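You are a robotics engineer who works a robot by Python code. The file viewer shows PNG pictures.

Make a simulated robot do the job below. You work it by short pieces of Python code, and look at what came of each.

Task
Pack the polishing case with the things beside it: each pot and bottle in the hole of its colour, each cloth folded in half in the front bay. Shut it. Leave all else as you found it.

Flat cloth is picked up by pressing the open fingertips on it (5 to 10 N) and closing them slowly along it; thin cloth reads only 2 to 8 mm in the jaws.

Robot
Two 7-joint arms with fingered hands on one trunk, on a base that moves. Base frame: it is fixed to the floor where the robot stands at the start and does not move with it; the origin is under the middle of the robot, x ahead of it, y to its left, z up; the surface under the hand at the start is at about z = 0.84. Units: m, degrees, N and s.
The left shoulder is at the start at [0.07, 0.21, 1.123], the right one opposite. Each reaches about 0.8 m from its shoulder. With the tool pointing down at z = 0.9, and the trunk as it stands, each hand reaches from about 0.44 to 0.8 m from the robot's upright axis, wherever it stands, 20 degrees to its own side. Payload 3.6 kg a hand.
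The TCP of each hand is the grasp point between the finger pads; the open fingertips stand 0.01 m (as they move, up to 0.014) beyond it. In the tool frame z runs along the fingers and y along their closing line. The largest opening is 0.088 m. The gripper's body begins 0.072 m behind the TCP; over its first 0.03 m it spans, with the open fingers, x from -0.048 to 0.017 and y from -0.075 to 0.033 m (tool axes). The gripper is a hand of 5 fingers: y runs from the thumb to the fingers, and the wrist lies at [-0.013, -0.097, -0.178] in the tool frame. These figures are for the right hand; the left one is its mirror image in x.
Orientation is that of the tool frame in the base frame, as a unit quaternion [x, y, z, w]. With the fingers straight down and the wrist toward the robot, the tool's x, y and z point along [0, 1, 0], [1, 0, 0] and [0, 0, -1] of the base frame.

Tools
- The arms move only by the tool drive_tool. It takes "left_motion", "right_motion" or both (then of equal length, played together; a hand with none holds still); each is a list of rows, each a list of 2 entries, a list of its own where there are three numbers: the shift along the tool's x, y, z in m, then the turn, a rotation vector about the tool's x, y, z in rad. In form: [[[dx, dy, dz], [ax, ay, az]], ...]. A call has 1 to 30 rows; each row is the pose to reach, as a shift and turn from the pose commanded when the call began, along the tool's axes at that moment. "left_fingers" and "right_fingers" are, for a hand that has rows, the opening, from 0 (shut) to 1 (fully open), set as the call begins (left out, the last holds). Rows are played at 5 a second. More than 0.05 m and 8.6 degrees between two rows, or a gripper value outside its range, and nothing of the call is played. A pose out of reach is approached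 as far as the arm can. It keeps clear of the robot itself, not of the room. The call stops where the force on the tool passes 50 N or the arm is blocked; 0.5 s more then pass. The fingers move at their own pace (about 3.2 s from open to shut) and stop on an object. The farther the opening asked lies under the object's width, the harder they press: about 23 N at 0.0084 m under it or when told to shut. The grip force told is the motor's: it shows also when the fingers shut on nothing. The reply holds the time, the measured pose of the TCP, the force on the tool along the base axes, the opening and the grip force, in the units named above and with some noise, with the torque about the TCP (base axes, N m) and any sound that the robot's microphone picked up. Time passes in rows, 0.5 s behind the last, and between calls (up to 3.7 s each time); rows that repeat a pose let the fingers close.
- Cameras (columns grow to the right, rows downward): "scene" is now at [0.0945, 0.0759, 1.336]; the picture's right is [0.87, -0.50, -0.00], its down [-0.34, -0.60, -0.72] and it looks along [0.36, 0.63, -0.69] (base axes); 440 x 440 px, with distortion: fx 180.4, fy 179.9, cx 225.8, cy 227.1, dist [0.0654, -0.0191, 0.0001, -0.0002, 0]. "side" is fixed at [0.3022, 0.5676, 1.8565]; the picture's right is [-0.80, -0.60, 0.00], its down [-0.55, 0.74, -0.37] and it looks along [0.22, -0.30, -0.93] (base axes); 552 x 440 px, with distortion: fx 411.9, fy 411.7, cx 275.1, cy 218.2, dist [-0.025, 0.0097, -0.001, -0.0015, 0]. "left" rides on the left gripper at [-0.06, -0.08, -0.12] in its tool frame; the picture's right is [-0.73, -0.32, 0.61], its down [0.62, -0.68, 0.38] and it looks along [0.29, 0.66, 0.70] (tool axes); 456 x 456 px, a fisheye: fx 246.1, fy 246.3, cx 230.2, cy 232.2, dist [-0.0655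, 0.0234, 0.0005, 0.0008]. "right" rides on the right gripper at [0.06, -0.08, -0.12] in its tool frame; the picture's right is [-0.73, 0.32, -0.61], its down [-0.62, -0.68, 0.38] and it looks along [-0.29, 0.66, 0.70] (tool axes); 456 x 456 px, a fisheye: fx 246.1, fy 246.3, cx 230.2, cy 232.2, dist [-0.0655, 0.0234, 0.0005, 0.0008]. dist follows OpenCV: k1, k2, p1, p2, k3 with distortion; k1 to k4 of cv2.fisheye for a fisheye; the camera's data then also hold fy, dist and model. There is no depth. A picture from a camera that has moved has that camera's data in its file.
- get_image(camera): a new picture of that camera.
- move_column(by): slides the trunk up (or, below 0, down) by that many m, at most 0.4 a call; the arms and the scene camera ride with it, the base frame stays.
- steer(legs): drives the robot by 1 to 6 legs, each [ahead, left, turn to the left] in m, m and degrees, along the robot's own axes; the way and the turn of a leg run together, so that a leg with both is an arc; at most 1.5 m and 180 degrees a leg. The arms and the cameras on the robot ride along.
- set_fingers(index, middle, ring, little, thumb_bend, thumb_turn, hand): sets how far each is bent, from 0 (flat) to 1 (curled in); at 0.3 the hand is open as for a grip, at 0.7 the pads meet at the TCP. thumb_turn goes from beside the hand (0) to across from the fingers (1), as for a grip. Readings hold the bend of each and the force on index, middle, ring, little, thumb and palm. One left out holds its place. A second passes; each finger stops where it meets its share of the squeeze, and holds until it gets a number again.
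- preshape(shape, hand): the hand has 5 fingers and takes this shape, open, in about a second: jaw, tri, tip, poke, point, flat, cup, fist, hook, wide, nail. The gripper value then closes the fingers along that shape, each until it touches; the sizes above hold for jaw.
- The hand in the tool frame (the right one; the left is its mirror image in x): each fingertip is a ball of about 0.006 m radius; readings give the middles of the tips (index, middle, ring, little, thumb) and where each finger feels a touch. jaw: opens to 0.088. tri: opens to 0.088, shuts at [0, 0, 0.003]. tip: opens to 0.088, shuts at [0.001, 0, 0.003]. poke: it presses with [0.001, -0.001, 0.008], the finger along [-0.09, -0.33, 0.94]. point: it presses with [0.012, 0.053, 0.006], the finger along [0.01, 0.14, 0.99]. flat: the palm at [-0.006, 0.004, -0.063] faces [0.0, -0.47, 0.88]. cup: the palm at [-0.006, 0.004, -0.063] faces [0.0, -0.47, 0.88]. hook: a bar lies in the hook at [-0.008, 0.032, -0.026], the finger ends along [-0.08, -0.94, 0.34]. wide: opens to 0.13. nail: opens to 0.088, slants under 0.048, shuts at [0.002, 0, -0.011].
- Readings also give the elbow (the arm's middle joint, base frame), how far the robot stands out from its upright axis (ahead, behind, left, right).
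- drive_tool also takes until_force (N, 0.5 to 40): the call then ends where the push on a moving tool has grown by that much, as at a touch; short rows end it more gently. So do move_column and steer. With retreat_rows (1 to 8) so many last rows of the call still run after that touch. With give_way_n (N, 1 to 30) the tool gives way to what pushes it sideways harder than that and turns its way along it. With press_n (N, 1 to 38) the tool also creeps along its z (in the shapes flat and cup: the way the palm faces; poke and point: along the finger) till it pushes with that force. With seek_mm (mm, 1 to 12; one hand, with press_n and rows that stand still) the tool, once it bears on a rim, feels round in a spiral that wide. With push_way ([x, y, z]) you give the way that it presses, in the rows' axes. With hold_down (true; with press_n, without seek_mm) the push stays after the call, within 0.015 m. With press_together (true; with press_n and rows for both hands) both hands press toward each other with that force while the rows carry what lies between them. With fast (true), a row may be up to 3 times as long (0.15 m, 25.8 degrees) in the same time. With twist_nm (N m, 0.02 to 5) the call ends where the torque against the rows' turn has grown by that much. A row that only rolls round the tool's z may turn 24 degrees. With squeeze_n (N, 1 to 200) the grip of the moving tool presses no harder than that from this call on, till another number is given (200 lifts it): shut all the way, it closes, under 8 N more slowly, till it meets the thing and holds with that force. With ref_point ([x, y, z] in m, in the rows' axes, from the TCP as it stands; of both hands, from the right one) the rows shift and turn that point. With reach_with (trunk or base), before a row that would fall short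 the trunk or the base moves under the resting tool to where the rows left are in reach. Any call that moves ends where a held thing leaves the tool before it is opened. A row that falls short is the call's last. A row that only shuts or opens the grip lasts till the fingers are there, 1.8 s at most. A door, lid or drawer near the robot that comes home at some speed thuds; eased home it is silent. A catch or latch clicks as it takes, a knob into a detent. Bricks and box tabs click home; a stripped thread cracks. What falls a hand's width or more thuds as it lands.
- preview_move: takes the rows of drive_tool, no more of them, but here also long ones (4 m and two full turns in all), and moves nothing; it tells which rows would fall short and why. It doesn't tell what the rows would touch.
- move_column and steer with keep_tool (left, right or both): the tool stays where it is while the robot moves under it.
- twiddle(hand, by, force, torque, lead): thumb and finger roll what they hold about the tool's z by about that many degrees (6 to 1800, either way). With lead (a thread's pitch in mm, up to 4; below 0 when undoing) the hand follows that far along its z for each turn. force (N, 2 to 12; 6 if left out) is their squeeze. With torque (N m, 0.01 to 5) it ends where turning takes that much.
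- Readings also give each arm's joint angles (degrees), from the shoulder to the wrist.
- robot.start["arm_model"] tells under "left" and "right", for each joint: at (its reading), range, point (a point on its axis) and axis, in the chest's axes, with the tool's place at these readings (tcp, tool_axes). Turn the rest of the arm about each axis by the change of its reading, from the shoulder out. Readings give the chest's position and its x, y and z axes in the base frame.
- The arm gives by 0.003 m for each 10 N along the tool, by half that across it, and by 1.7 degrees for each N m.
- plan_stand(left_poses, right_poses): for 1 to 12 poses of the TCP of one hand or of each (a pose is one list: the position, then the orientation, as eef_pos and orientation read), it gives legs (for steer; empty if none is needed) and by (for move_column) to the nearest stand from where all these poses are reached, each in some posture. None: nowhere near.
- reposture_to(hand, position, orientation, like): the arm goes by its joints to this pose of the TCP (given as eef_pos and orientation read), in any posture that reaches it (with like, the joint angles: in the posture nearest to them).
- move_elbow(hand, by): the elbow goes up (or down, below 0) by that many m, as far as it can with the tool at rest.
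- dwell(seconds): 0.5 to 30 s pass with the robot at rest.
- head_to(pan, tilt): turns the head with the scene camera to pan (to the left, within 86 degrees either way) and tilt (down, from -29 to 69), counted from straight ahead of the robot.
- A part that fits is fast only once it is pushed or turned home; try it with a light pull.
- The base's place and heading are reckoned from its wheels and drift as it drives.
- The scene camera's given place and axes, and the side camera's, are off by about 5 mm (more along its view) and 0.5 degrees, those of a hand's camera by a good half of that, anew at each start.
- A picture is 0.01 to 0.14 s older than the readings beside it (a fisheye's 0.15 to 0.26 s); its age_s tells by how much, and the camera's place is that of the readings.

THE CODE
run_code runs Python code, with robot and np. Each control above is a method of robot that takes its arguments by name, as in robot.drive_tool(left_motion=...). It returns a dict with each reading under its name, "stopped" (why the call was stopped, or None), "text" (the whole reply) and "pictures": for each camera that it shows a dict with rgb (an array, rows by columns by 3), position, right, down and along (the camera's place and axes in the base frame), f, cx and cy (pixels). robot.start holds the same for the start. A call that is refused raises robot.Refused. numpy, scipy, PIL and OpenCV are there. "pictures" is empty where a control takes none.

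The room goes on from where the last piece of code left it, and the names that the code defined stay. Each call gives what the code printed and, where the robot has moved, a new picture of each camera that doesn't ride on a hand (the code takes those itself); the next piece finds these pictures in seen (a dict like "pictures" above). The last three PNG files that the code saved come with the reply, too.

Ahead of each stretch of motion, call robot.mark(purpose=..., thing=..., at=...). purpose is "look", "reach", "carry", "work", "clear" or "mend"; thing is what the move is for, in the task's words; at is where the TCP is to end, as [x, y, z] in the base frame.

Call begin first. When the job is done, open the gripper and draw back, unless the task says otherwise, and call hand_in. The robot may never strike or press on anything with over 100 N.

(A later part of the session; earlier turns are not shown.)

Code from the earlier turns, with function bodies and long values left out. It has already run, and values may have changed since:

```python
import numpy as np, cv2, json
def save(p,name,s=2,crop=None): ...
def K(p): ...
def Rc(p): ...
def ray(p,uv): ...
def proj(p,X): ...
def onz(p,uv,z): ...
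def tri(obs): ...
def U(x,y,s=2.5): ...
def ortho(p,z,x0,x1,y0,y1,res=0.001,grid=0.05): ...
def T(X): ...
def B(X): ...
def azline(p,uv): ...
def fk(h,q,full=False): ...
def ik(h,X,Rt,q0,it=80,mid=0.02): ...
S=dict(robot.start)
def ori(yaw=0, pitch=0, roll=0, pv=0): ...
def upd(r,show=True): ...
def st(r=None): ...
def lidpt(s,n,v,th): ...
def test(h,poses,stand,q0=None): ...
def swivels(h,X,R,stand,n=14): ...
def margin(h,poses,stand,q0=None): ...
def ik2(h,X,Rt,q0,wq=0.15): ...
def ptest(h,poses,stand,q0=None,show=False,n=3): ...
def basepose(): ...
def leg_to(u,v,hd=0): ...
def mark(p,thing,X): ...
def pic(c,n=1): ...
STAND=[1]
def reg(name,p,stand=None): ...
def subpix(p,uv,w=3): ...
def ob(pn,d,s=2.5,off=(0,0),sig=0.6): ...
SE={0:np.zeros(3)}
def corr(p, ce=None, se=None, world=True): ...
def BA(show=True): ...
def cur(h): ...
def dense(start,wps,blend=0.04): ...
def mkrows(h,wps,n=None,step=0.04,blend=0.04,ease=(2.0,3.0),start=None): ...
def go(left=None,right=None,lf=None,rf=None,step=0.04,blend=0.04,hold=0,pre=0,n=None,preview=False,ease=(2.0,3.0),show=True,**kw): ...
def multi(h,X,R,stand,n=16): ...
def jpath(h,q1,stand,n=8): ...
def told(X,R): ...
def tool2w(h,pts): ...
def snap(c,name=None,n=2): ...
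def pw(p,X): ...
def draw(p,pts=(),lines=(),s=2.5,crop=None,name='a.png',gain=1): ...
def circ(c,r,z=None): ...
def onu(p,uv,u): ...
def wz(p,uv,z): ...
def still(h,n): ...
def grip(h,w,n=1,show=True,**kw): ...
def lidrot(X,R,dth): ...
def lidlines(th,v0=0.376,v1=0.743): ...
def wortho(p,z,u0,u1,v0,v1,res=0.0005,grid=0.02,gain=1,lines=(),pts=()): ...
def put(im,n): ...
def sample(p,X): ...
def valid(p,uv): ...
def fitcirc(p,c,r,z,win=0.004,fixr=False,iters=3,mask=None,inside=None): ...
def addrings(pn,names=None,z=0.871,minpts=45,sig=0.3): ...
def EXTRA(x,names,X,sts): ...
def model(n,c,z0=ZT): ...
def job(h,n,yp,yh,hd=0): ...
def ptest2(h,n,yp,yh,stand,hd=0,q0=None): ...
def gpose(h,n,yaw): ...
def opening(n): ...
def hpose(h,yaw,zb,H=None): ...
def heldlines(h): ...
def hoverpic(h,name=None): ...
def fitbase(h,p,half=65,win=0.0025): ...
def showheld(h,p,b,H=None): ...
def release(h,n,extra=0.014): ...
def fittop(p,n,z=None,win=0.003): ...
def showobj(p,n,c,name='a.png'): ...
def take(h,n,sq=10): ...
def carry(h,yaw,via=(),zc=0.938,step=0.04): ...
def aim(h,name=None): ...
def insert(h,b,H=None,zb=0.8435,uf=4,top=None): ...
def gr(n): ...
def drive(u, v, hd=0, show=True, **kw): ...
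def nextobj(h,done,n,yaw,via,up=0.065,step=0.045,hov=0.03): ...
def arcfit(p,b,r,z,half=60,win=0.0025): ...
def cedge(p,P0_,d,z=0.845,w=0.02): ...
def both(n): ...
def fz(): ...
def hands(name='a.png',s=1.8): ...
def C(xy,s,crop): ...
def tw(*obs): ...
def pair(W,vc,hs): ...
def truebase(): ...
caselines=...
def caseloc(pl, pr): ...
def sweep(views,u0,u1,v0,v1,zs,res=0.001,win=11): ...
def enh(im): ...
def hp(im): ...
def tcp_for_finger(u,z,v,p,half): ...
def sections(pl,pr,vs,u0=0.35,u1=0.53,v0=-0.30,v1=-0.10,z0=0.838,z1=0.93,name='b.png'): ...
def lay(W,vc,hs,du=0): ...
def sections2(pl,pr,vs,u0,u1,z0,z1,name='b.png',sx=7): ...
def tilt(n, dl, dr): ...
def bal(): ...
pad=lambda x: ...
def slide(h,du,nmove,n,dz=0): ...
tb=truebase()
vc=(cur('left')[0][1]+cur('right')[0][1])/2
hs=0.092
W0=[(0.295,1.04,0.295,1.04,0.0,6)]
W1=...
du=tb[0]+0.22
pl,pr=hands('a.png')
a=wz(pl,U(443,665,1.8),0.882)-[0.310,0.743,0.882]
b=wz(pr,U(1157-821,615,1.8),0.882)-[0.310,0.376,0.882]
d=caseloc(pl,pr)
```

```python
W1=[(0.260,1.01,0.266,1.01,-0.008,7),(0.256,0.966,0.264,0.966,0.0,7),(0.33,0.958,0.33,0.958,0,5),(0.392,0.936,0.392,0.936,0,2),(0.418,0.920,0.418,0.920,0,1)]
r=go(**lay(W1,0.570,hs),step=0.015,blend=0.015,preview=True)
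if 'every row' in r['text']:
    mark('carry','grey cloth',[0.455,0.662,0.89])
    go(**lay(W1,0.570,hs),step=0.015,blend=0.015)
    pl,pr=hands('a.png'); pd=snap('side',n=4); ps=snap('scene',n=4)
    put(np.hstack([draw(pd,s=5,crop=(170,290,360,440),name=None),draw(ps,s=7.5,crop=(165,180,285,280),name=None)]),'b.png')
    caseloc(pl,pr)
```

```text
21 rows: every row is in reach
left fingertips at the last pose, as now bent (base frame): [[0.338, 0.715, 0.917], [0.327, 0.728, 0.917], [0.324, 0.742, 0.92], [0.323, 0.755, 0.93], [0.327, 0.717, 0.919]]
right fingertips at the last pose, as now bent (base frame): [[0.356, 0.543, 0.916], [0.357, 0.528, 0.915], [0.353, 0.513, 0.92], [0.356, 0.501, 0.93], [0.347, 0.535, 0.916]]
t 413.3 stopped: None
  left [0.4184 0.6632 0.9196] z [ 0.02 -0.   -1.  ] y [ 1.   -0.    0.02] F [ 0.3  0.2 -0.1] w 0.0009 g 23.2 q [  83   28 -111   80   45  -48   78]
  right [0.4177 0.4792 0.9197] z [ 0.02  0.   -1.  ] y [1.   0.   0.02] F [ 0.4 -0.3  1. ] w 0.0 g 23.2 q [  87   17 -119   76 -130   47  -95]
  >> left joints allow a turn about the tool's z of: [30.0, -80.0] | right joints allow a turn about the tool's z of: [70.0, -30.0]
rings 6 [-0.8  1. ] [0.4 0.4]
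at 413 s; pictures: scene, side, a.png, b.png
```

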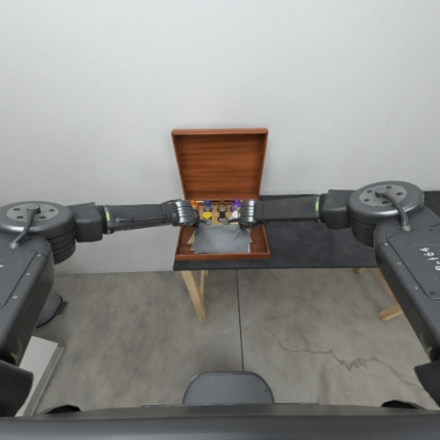

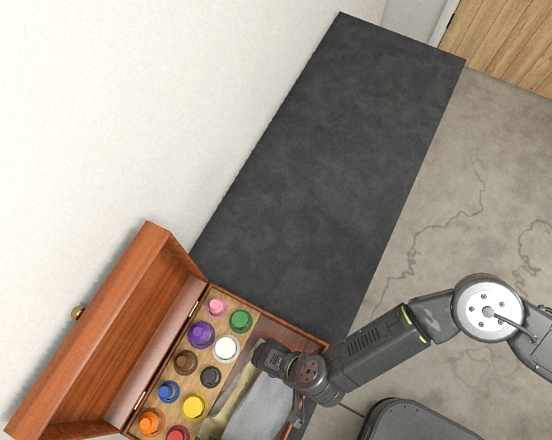

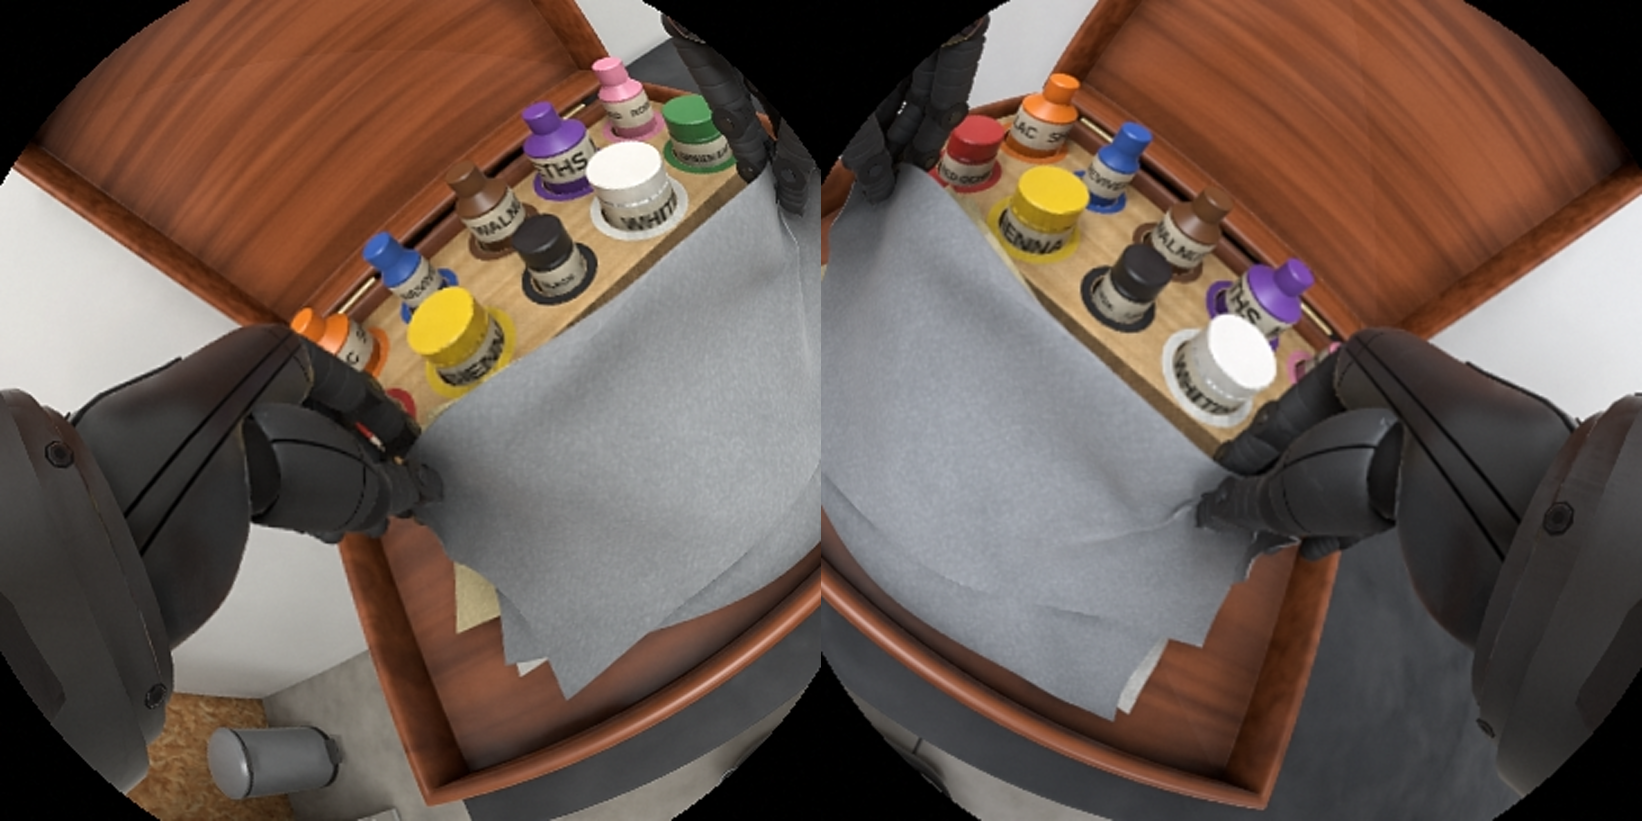

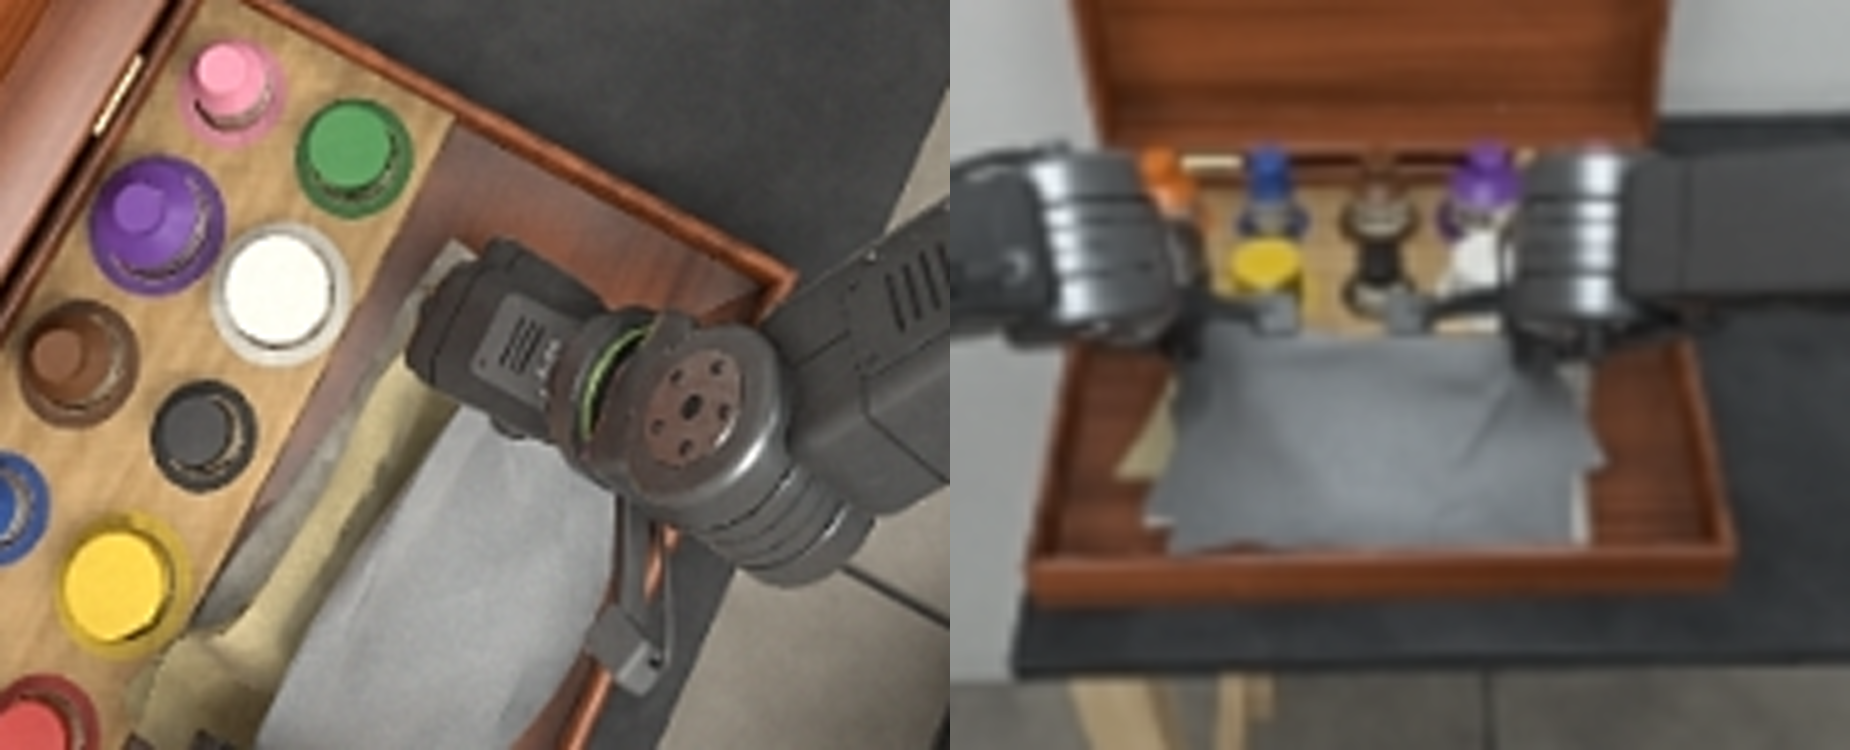

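```python
W2=[(0.440,0.902,0.438,0.900,0,1),(0.453,0.889,0.453,0.885,0,2)]
go(**lay(W2,0.570,hs),step=0.009,blend=0.01)
pl,pr=hands('a.png'); pd=snap('side',n=4); ps=snap('scene',n=4)
put(np.hstack([draw(pd,s=5,crop=(170,290,360,440),name=None),draw(ps,s=7.5,crop=(165,180,285,280),name=None)]),'b.png')
```

```text
t 415.7 stopped: None
  left [0.4528 0.6619 0.8892] z [ 0.03 -0.   -1.  ] y [1.   0.   0.03] F [ 0.5  0.3 -0.3] w 0.0009 g 23.0 q [  78   21 -110   64   48  -42   72]
  right [0.4536 0.4778 0.8848] z [ 0.03  0.   -1.  ] y [ 1.   -0.    0.03] F [ 0.2 -0.1  0.9] w 0.0 g 23.4 q [  81   11 -119   58 -127   40 -102]
  >> left joints allow a turn about the tool's z of: [20.0, -60.0] | right joints allow a turn about the tool's z of: [50.0, -20.0]
at 416 s; pictures: scene, side, a.png, b.png
```

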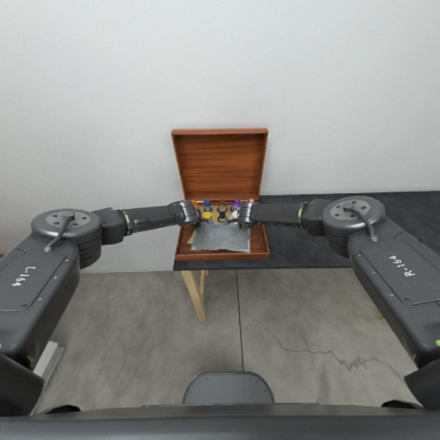

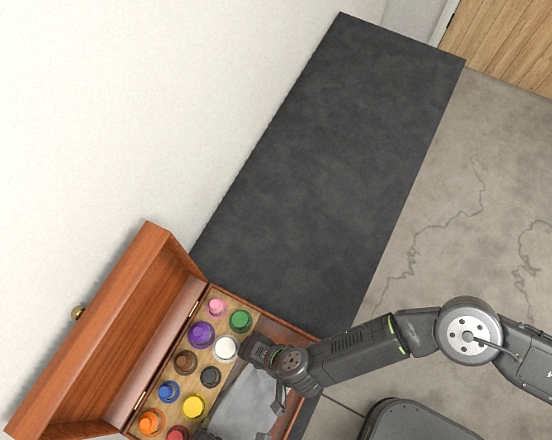

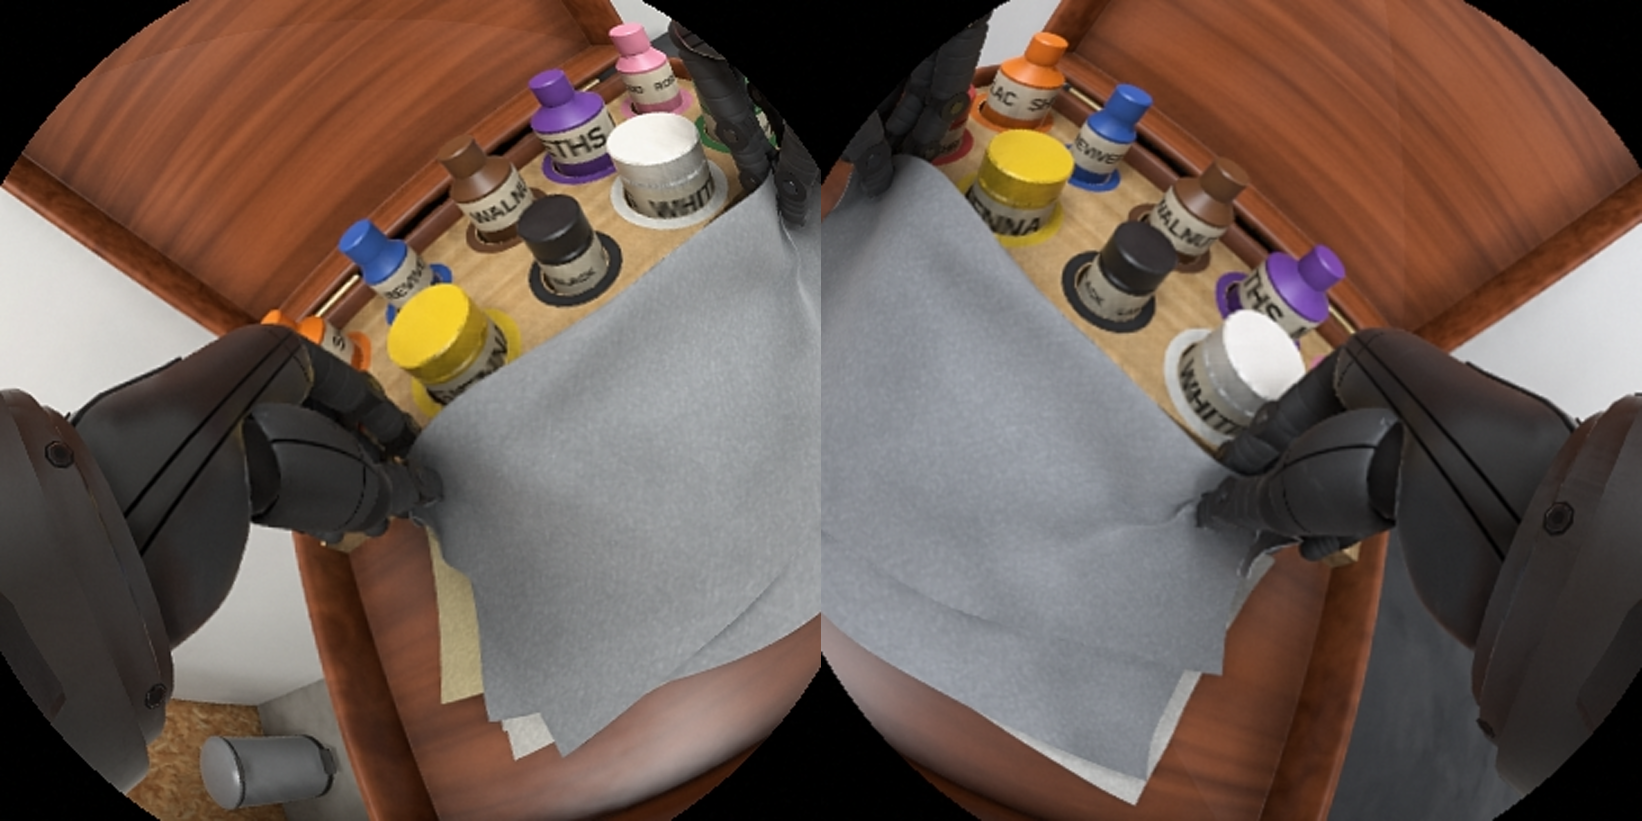

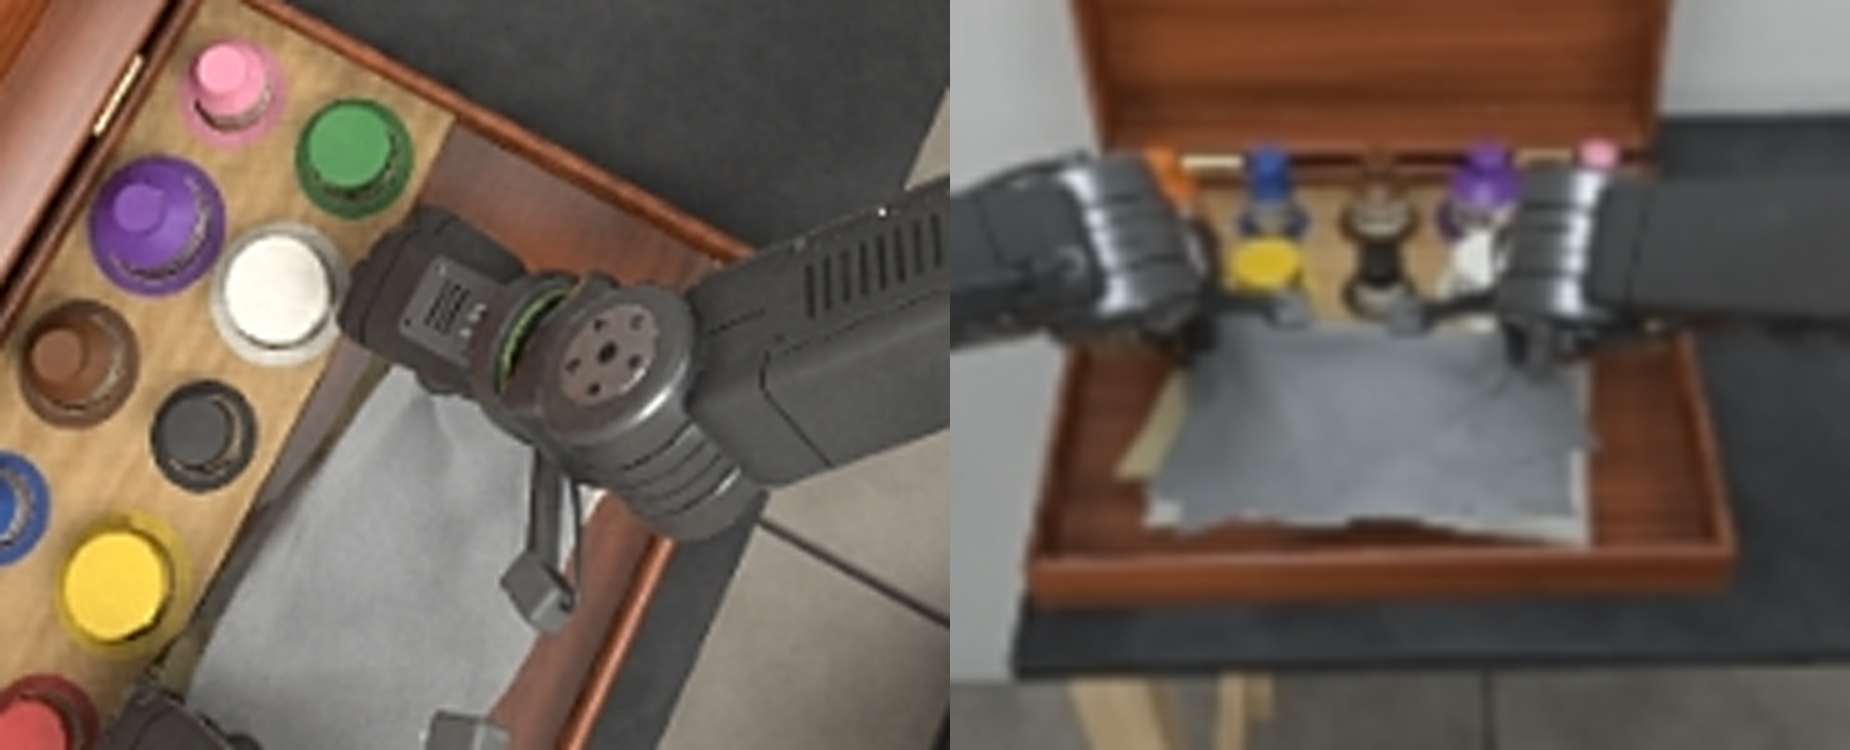

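```python
mark('clear','grey cloth',[0.41,0.67,0.96])
go(left=[([0.436,0.662,0.891],ori(0,2))],right=[([0.436,0.478,0.888],ori(0,2))],n=7,ease=(0,0),lf=0.42,rf=0.42,show=False)
go(left=[([0.437,0.663,0.925],ori(0,2)),([0.41,0.672,0.965],ori(0,2))],right=[([0.437,0.477,0.92],ori(0,2)),([0.41,0.468,0.945],ori(0,2))],step=0.013,blend=0.015)
pl,pr=hands('a.png'); pd=snap('side',n=6); ps=snap('scene',n=4)
put(np.hstack([enh(wortho(p,0.86,0.31,0.53,0.40,0.74,res=0.0005)) for p in(pl,pr)]),'b.png')
put(np.hstack([draw(pd,s=5,crop=(170,290,360,440),name=None),draw(ps,s=7.5,crop=(165,180,285,280),name=None)]),'c.png')
```

```text
t 420.1 stopped: None
  left [0.4093 0.6721 0.9647] z [ 0.04 -0.   -1.  ] y [ 1.   -0.01  0.04] F [ 0.9  0.3 -0.5] w 0.036 g 0.1 q [  88   32 -111   88   47  -52   78]
  right [0.4096 0.4682 0.9448] z [ 0.04 -0.   -1.  ] y [1.   0.01 0.04] F [0.5 0.1 0.4] w 0.0366 g 0.0 q [  90   21 -118   82 -132   50  -94]
  >> left joints allow a turn about the tool's z of: [30.0, -90.0] | right joints allow a turn about the tool's z of: [80.0, -30.0]
at 420 s; pictures: scene, side, a.png, b.png, c.png
```

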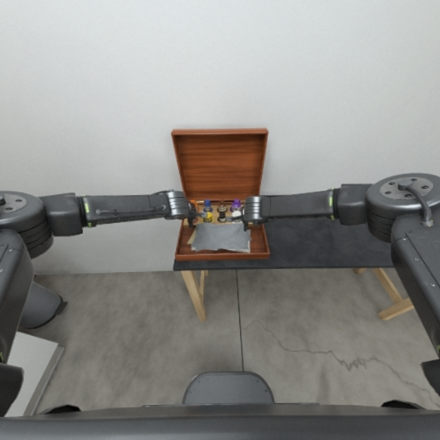

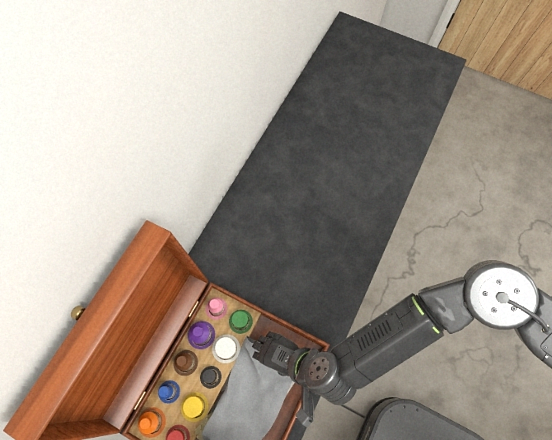

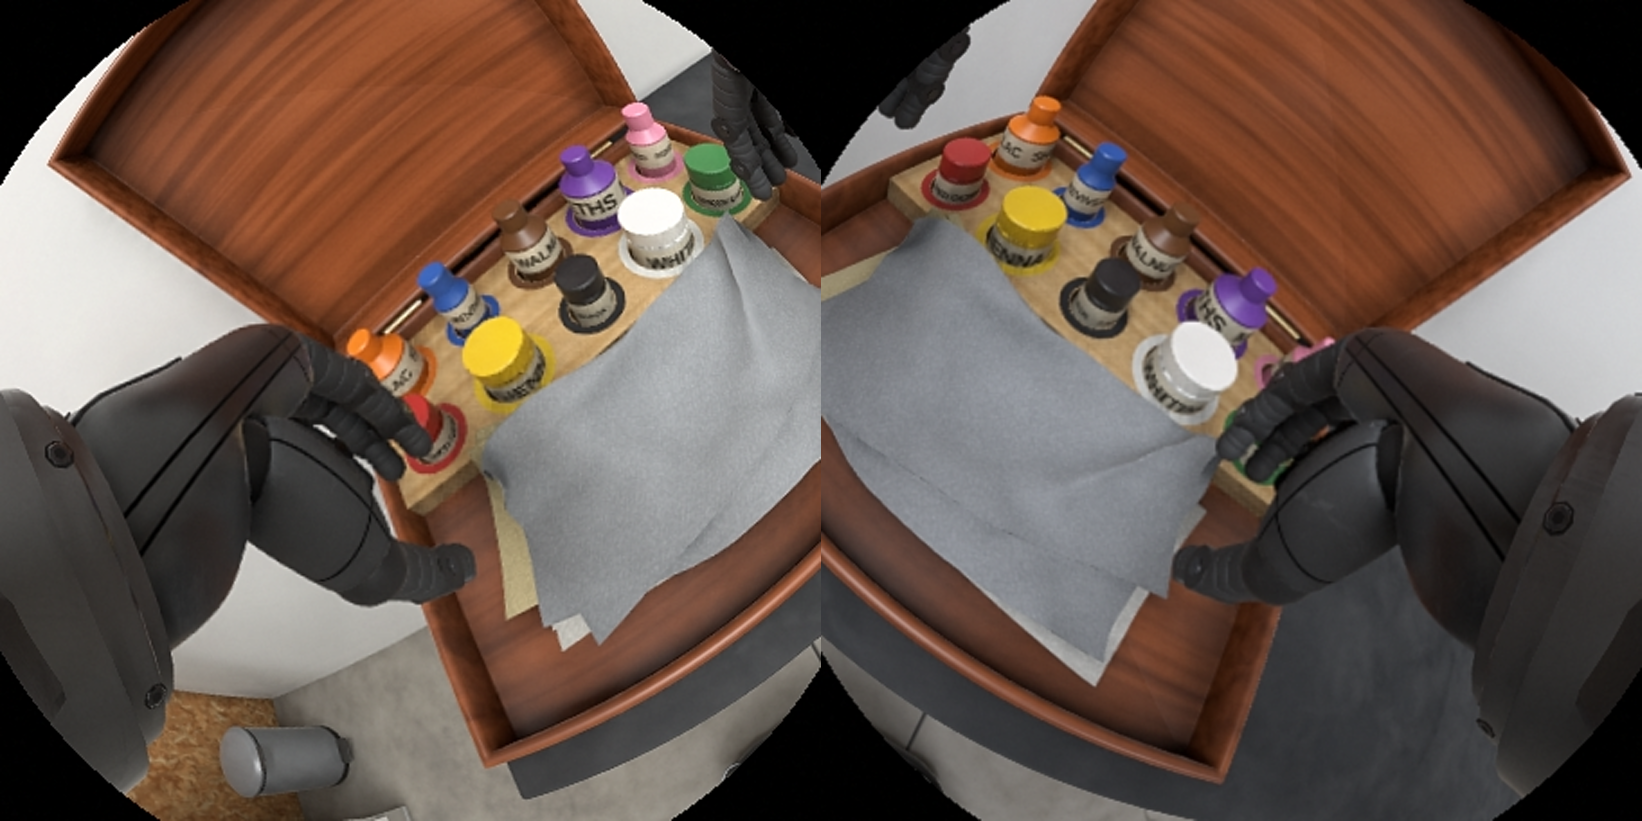

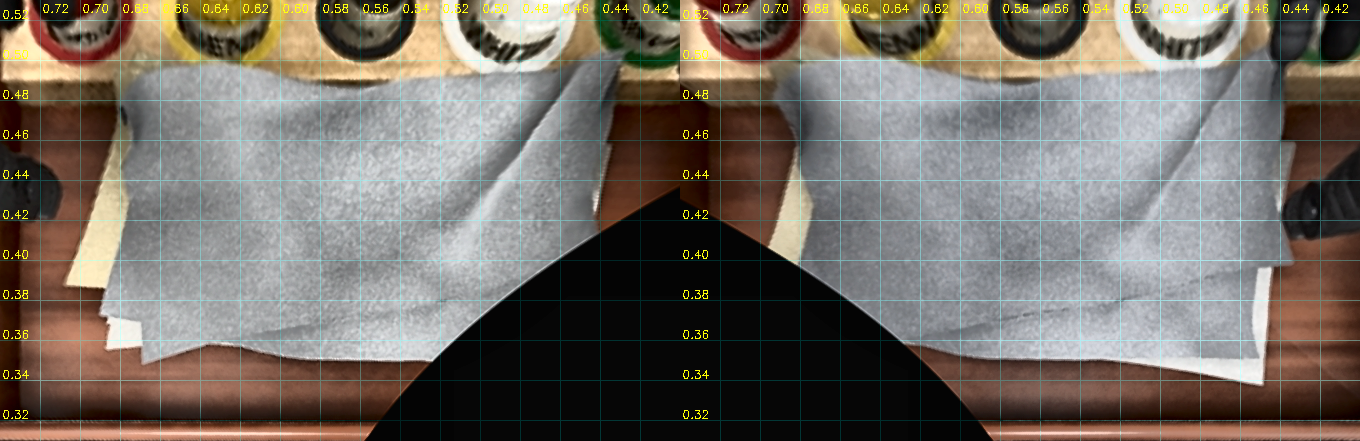

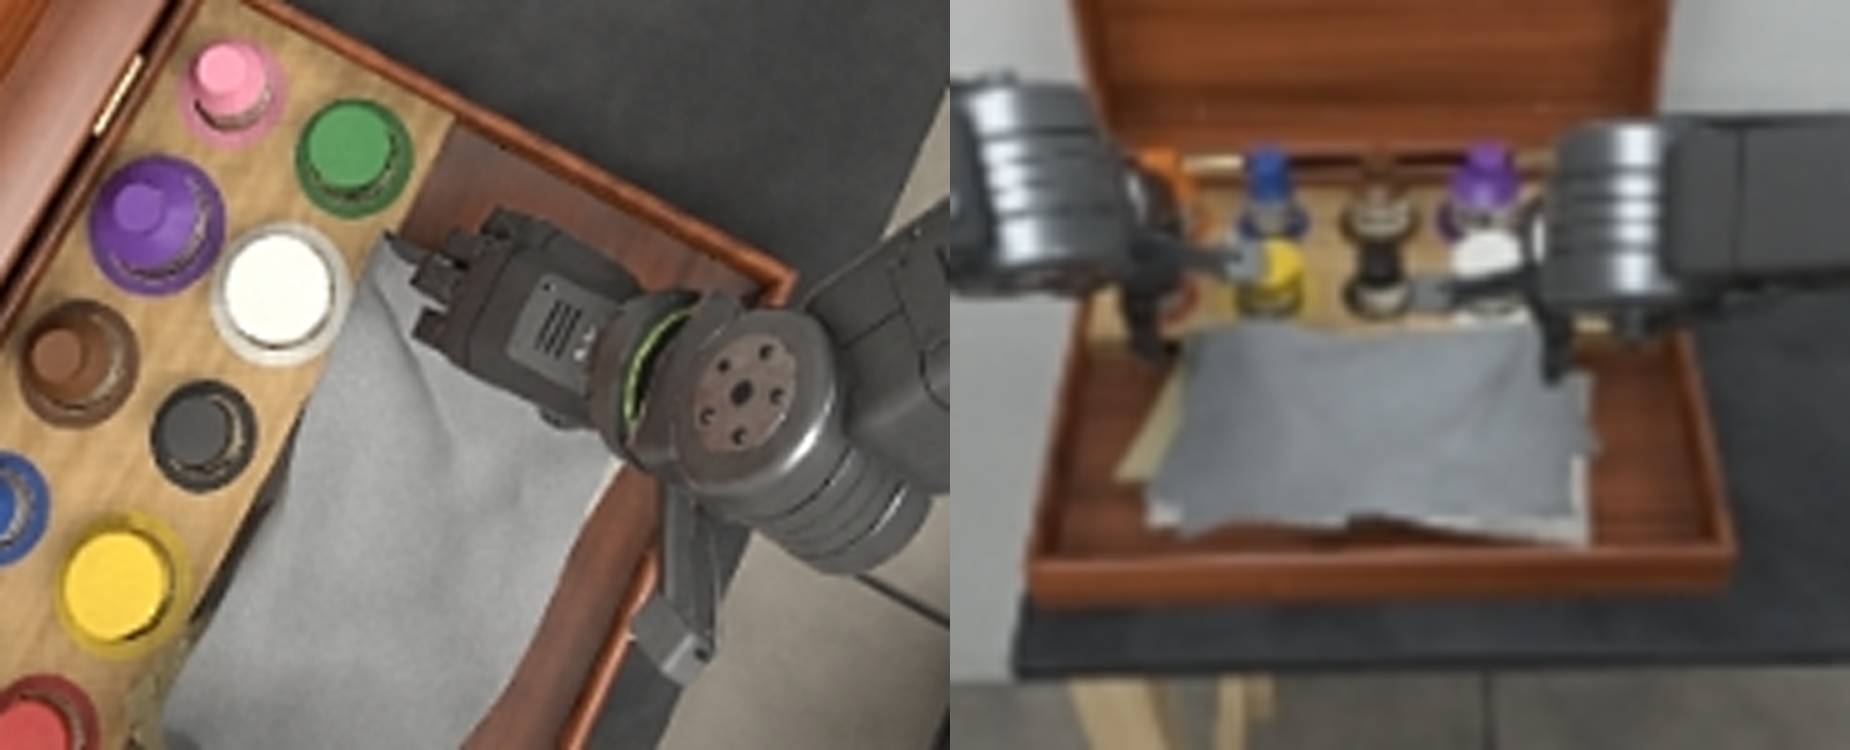

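```python
mark('work','grey cloth',[0.413,0.456,0.864])
go(right=[([0.413,0.456,0.90],ori(0,0)),([0.413,0.456,0.870],ori(0,0))],n=9,ease=(2,4),blend=0.015,rf=0.08,show=False); bal()
upd(robot.drive_tool(**still('right',8),press_n=3),False); bal()
pl,pr=hands('a.png')
```

```text
left F [ 0.2  0.5 -0.2] M [-0.07  0.03 -0.04] load at u-offset -0.065 pitch 2.11 z 0.9648 w 0.036 tips z [0.0036, 0.0045, 0.0001, -0.01, 0.002]
right F [ 0.6 -0.3  0.7] M [0.04 0.12 0.05] load at u-offset -0.172 pitch 0.24 z 0.8697 w 0.0054 tips z [0.0026, 0.0038, 0.0003, -0.0101, 0.0031]
left F [ 0.4  0.4 -0.5] M [-0.06  0.04 -0.03] load at u-offset -0.088 pitch 2.11 z 0.9648 w 0.036 tips z [0.0036, 0.0045, 0.0001, -0.01, 0.002]
right F [ 0.8 -0.2  0.9] M [0.01 0.15 0.05] load at u-offset -0.174 pitch 0.24 z 0.8638 w 0.0054 tips z [0.0026, 0.0038, 0.0003, -0.0101, 0.0031]
at 424 s; pictures: scene, side, a.png
```

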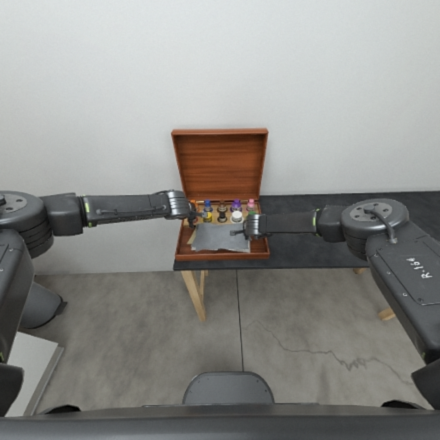

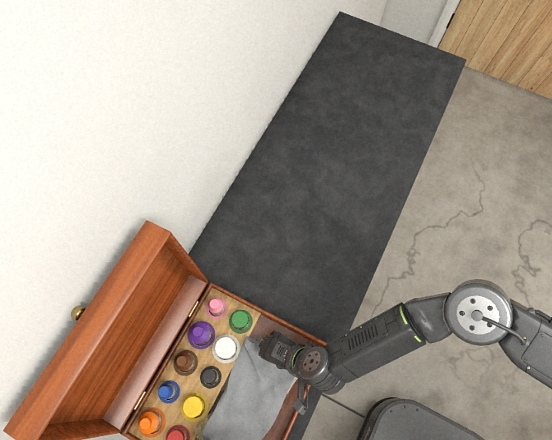

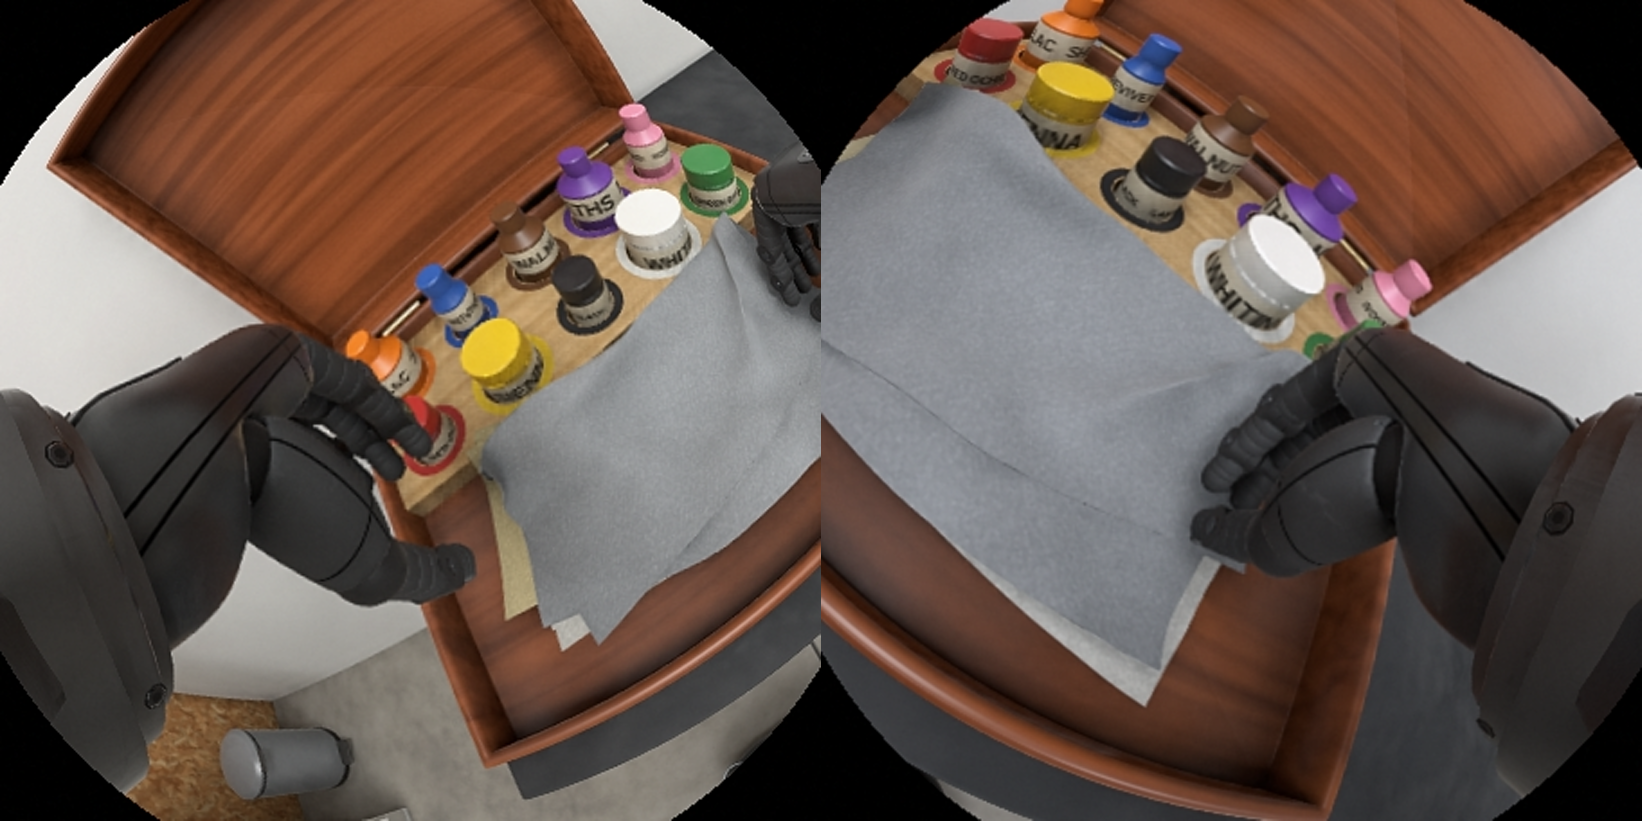

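```python
mark('work','grey cloth',[0.367,0.472,0.862])
go(right=[([0.412,0.4563,0.8622],ori(0,0.2)),([0.394,0.463,0.8622],ori(0,0.2))],n=7,blend=0.001,ease=(1,1),show=False); bal()
pl,pr=hands('a.png')
put(enh(wortho(pr,0.856,0.31,0.50,0.40,0.62,res=0.0003)),'b.png')
```

```text
left F [ 0.6  0.5 -0.2] M [-0.07  0.09 -0.05] load at u-offset -0.194 pitch 2.11 z 0.9648 w 0.036 tips z [0.0036, 0.0045, 0.0001, -0.01, 0.002]
right F [ 1.2 -0.5  1. ] M [0.05 0.14 0.03] load at u-offset -0.155 pitch 0.24 z 0.8624 w 0.0069 tips z [0.0028, 0.0038, 0.0003, -0.0101, 0.0031]
at 426 s; pictures: scene, side, a.png, b.png
```

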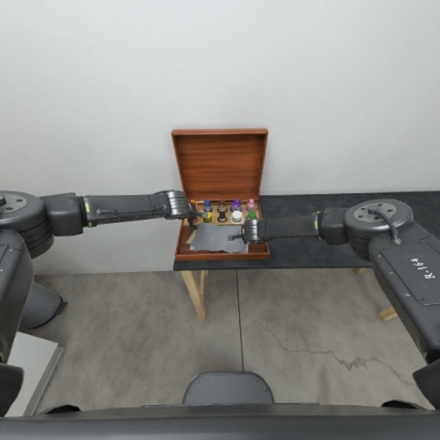

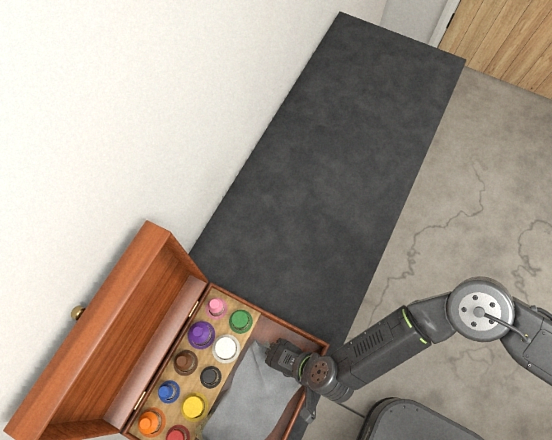

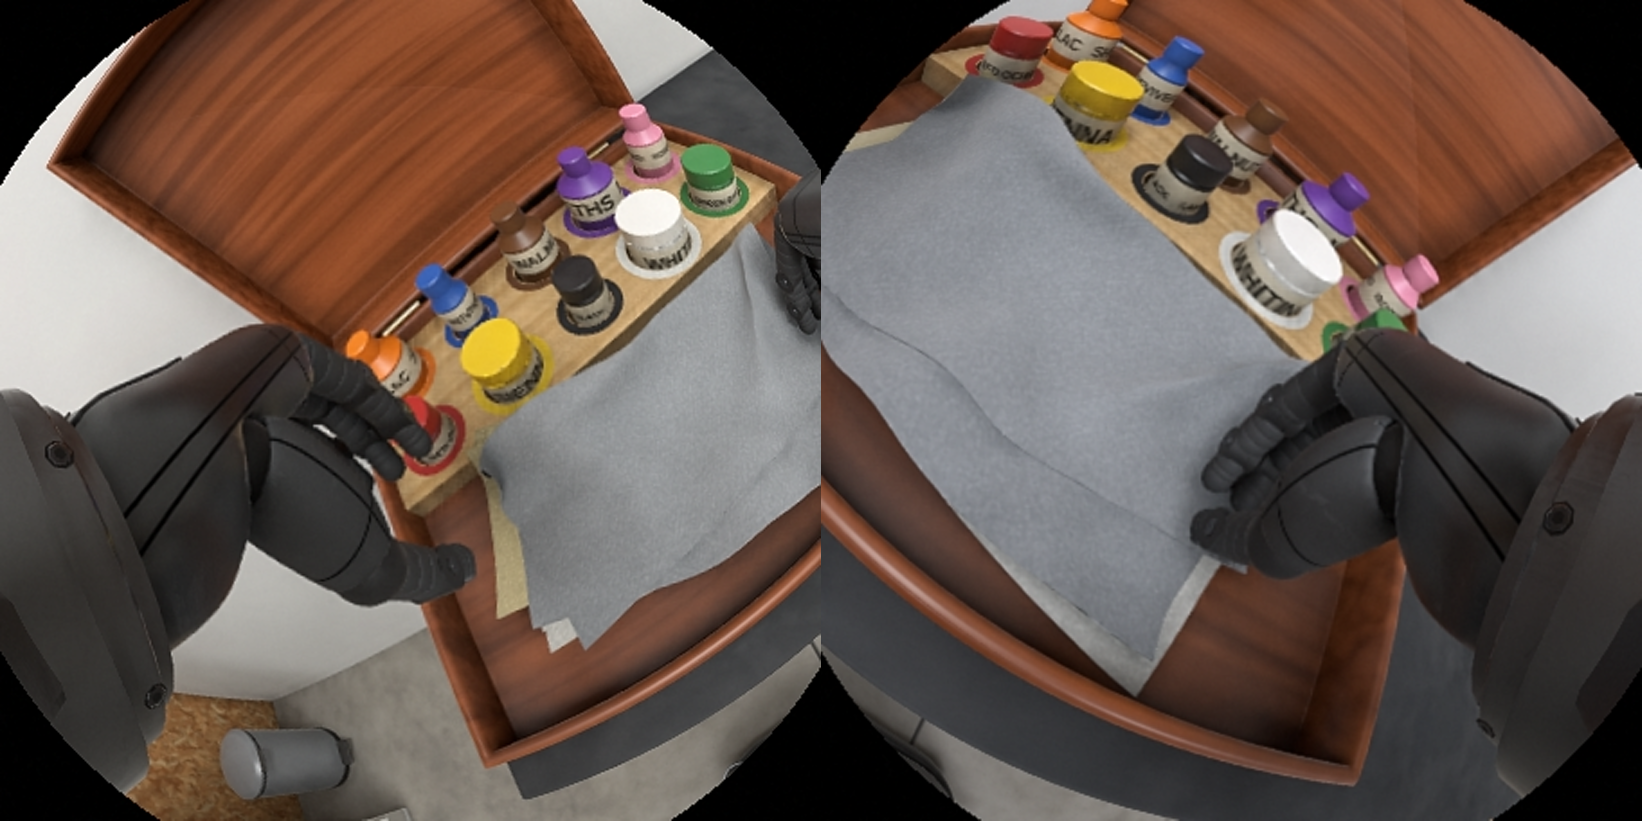

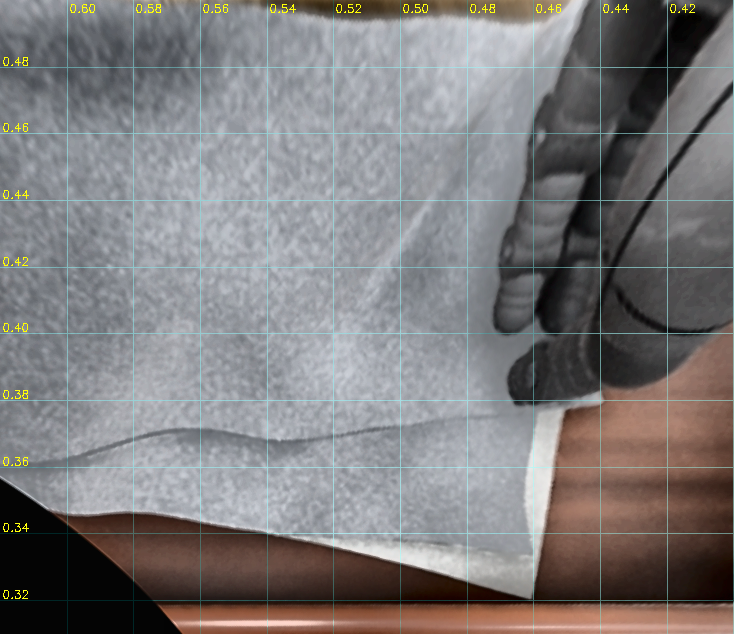

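```python
for roll in(12,-12):
    R=ori(0,-10,roll); print(roll,[(R@np.array(t)).round(4) for t in S['right_fingertips']],'wrist',(R@[-0.013,-0.097,-0.178]).round(3))
```

```text
12 [array([ 0.0095,  0.0052, -0.0035]), array([ 0.008 , -0.0074, -0.007 ]), array([ 0.0092, -0.0223, -0.0067]), array([ 0.0123, -0.0374,  0.0002]), array([-0.0103,  0.0005, -0.0013])] wrist [-0.066 -0.05   0.186]
-12 [array([ 0.0092,  0.004 , -0.0054]), array([ 0.0086, -0.009 , -0.0035]), array([ 0.0108, -0.0225,  0.0026]), array([ 0.0149, -0.0332,  0.015 ]), array([-0.0103, -0.0007, -0.0012])] wrist [-0.065  0.024  0.191]
at 426 s; pictures: none, as the robot has not moved
```

```python
import io,contextlib
def quiet(**kw):
    with contextlib.redirect_stdout(io.StringIO()): r=go(preview=True,**kw)
    return r['text'].split('\n')[0][:230]
th=np.array([0,-0.0235,0.002])
for yaw,p in[(90,20),(75,20),(60,20)]:
    R=ori(yaw,p); f=lambda t:np.array(t)-R@th
    print(yaw,p,quiet(right=[([0.394,0.46,0.905],ori(10,3)),(f([0.385,0.435,0.90]),R),(f([0.384,0.443,0.855]),R),(f([0.34,0.45,0.855]),R)],step=0.03,blend=0.01))
ix=np.array([0.012,0.053,0.0])
for yaw,p in[(90,-15),(70,-15),(0,-35),(30,-30)]:
    R=ori(yaw,p); f=lambda t:np.array(t)-R@ix
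    print('point',yaw,p,quiet(right=[([0.394,0.46,0.905],ori(10,-3)),(f([0.385,0.435,0.90]),R),(f([0.384,0.443,0.855]),R),(f([0.34,0.45,0.855]),R)],step=0.03,blend=0.01))
```

```text
90 20 right hand would fall short: row 20 (row 20: joint 3 at its end (1 is at the shoulder); short by 0.004 m and 0.0 degrees; another posture of the arm reaches the last pose; with reach_with the robot looks for a place from which the
75 20 every row is in reach
60 20 every row is in reach
point 90 -15 right hand would fall short: row 10, 11, 12, 13, 14, 15, 16, 17, 18, 19, 20, 21, 22, 23 (row 10: joint 7 at its end (1 is at the shoulder); short by 0.005 m and 5.0 degrees; another posture of the arm reaches the last pose; with r
point 70 -15 right hand would fall short: row 10, 11, 12, 13, 14, 15, 16, 17, 18, 19 (row 10: joint 7 at its end (1 is at the shoulder); short by 0.007 m and 5.0 degrees; another posture of the arm reaches the last pose; with reach_with the ro
point 0 -35 every row is in reach
point 30 -30 every row is in reach
at 426 s; pictures: scene, side
```

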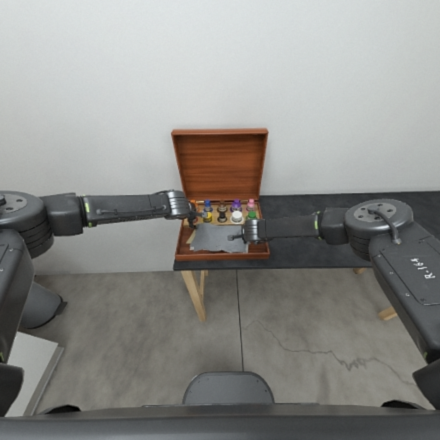

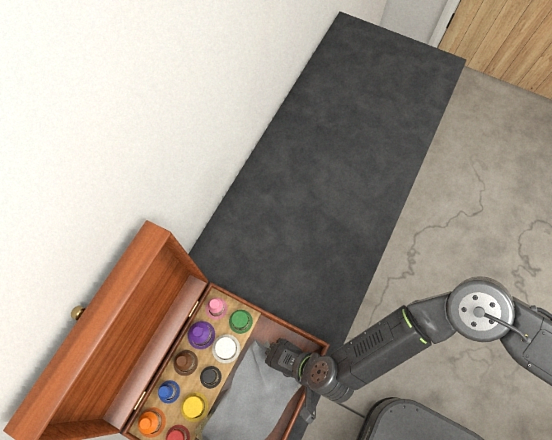

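```python
RC=ori(78,20); tp=lambda t:np.array(t)-RC@th
mark('reach','grey cloth',tp([0.385,0.443,0.856]))
go(right=[([0.394,0.462,0.90],ori(8,2)),(tp([0.388,0.432,0.905]),ori(70,18)),(tp([0.388,0.428,0.882]),RC)],step=0.04,blend=0.012,rf=0.4)
print(S['right_fingertips'])
pr=snap('right',n=10); pd=snap('side',n=8)
put(draw(pr,s=2,name=None),'a.png')
put(np.hstack([enh(wortho(pr,z,0.31,0.46,0.40,0.50,res=0.0002,grid=0.01)) for z in(0.850,0.854)]),'b.png')
```

```text
t 429.5 stopped: None
  left [0.4095 0.6712 0.9649] z [ 0.04 -0.   -1.  ] y [ 1.   -0.01  0.04] F [ 0.5  0.4 -0.4] w 0.036 g 0.0 q [  88   32 -111   88   47  -52   78]
  right [0.3924 0.4489 0.8915] z [ 0.07  0.34 -0.94] y [0.2  0.92 0.34] F [ 2.2 -0.2  2. ] w 0.0339 g 0.1 q [  83   18 -143   47 -150  -49 -120]
  >> right joints allow a turn about the tool's z of: [190.0, -10.0]
[[0.0048, 0.0232, 0.0031], [-0.0099, 0.0239, 0.0041], [-0.0232, 0.0232, 0.0002], [-0.0358, 0.0268, -0.0108], [0.0002, -0.0244, 0.0026]]
at 429 s; pictures: scene, side, a.png, b.png
```

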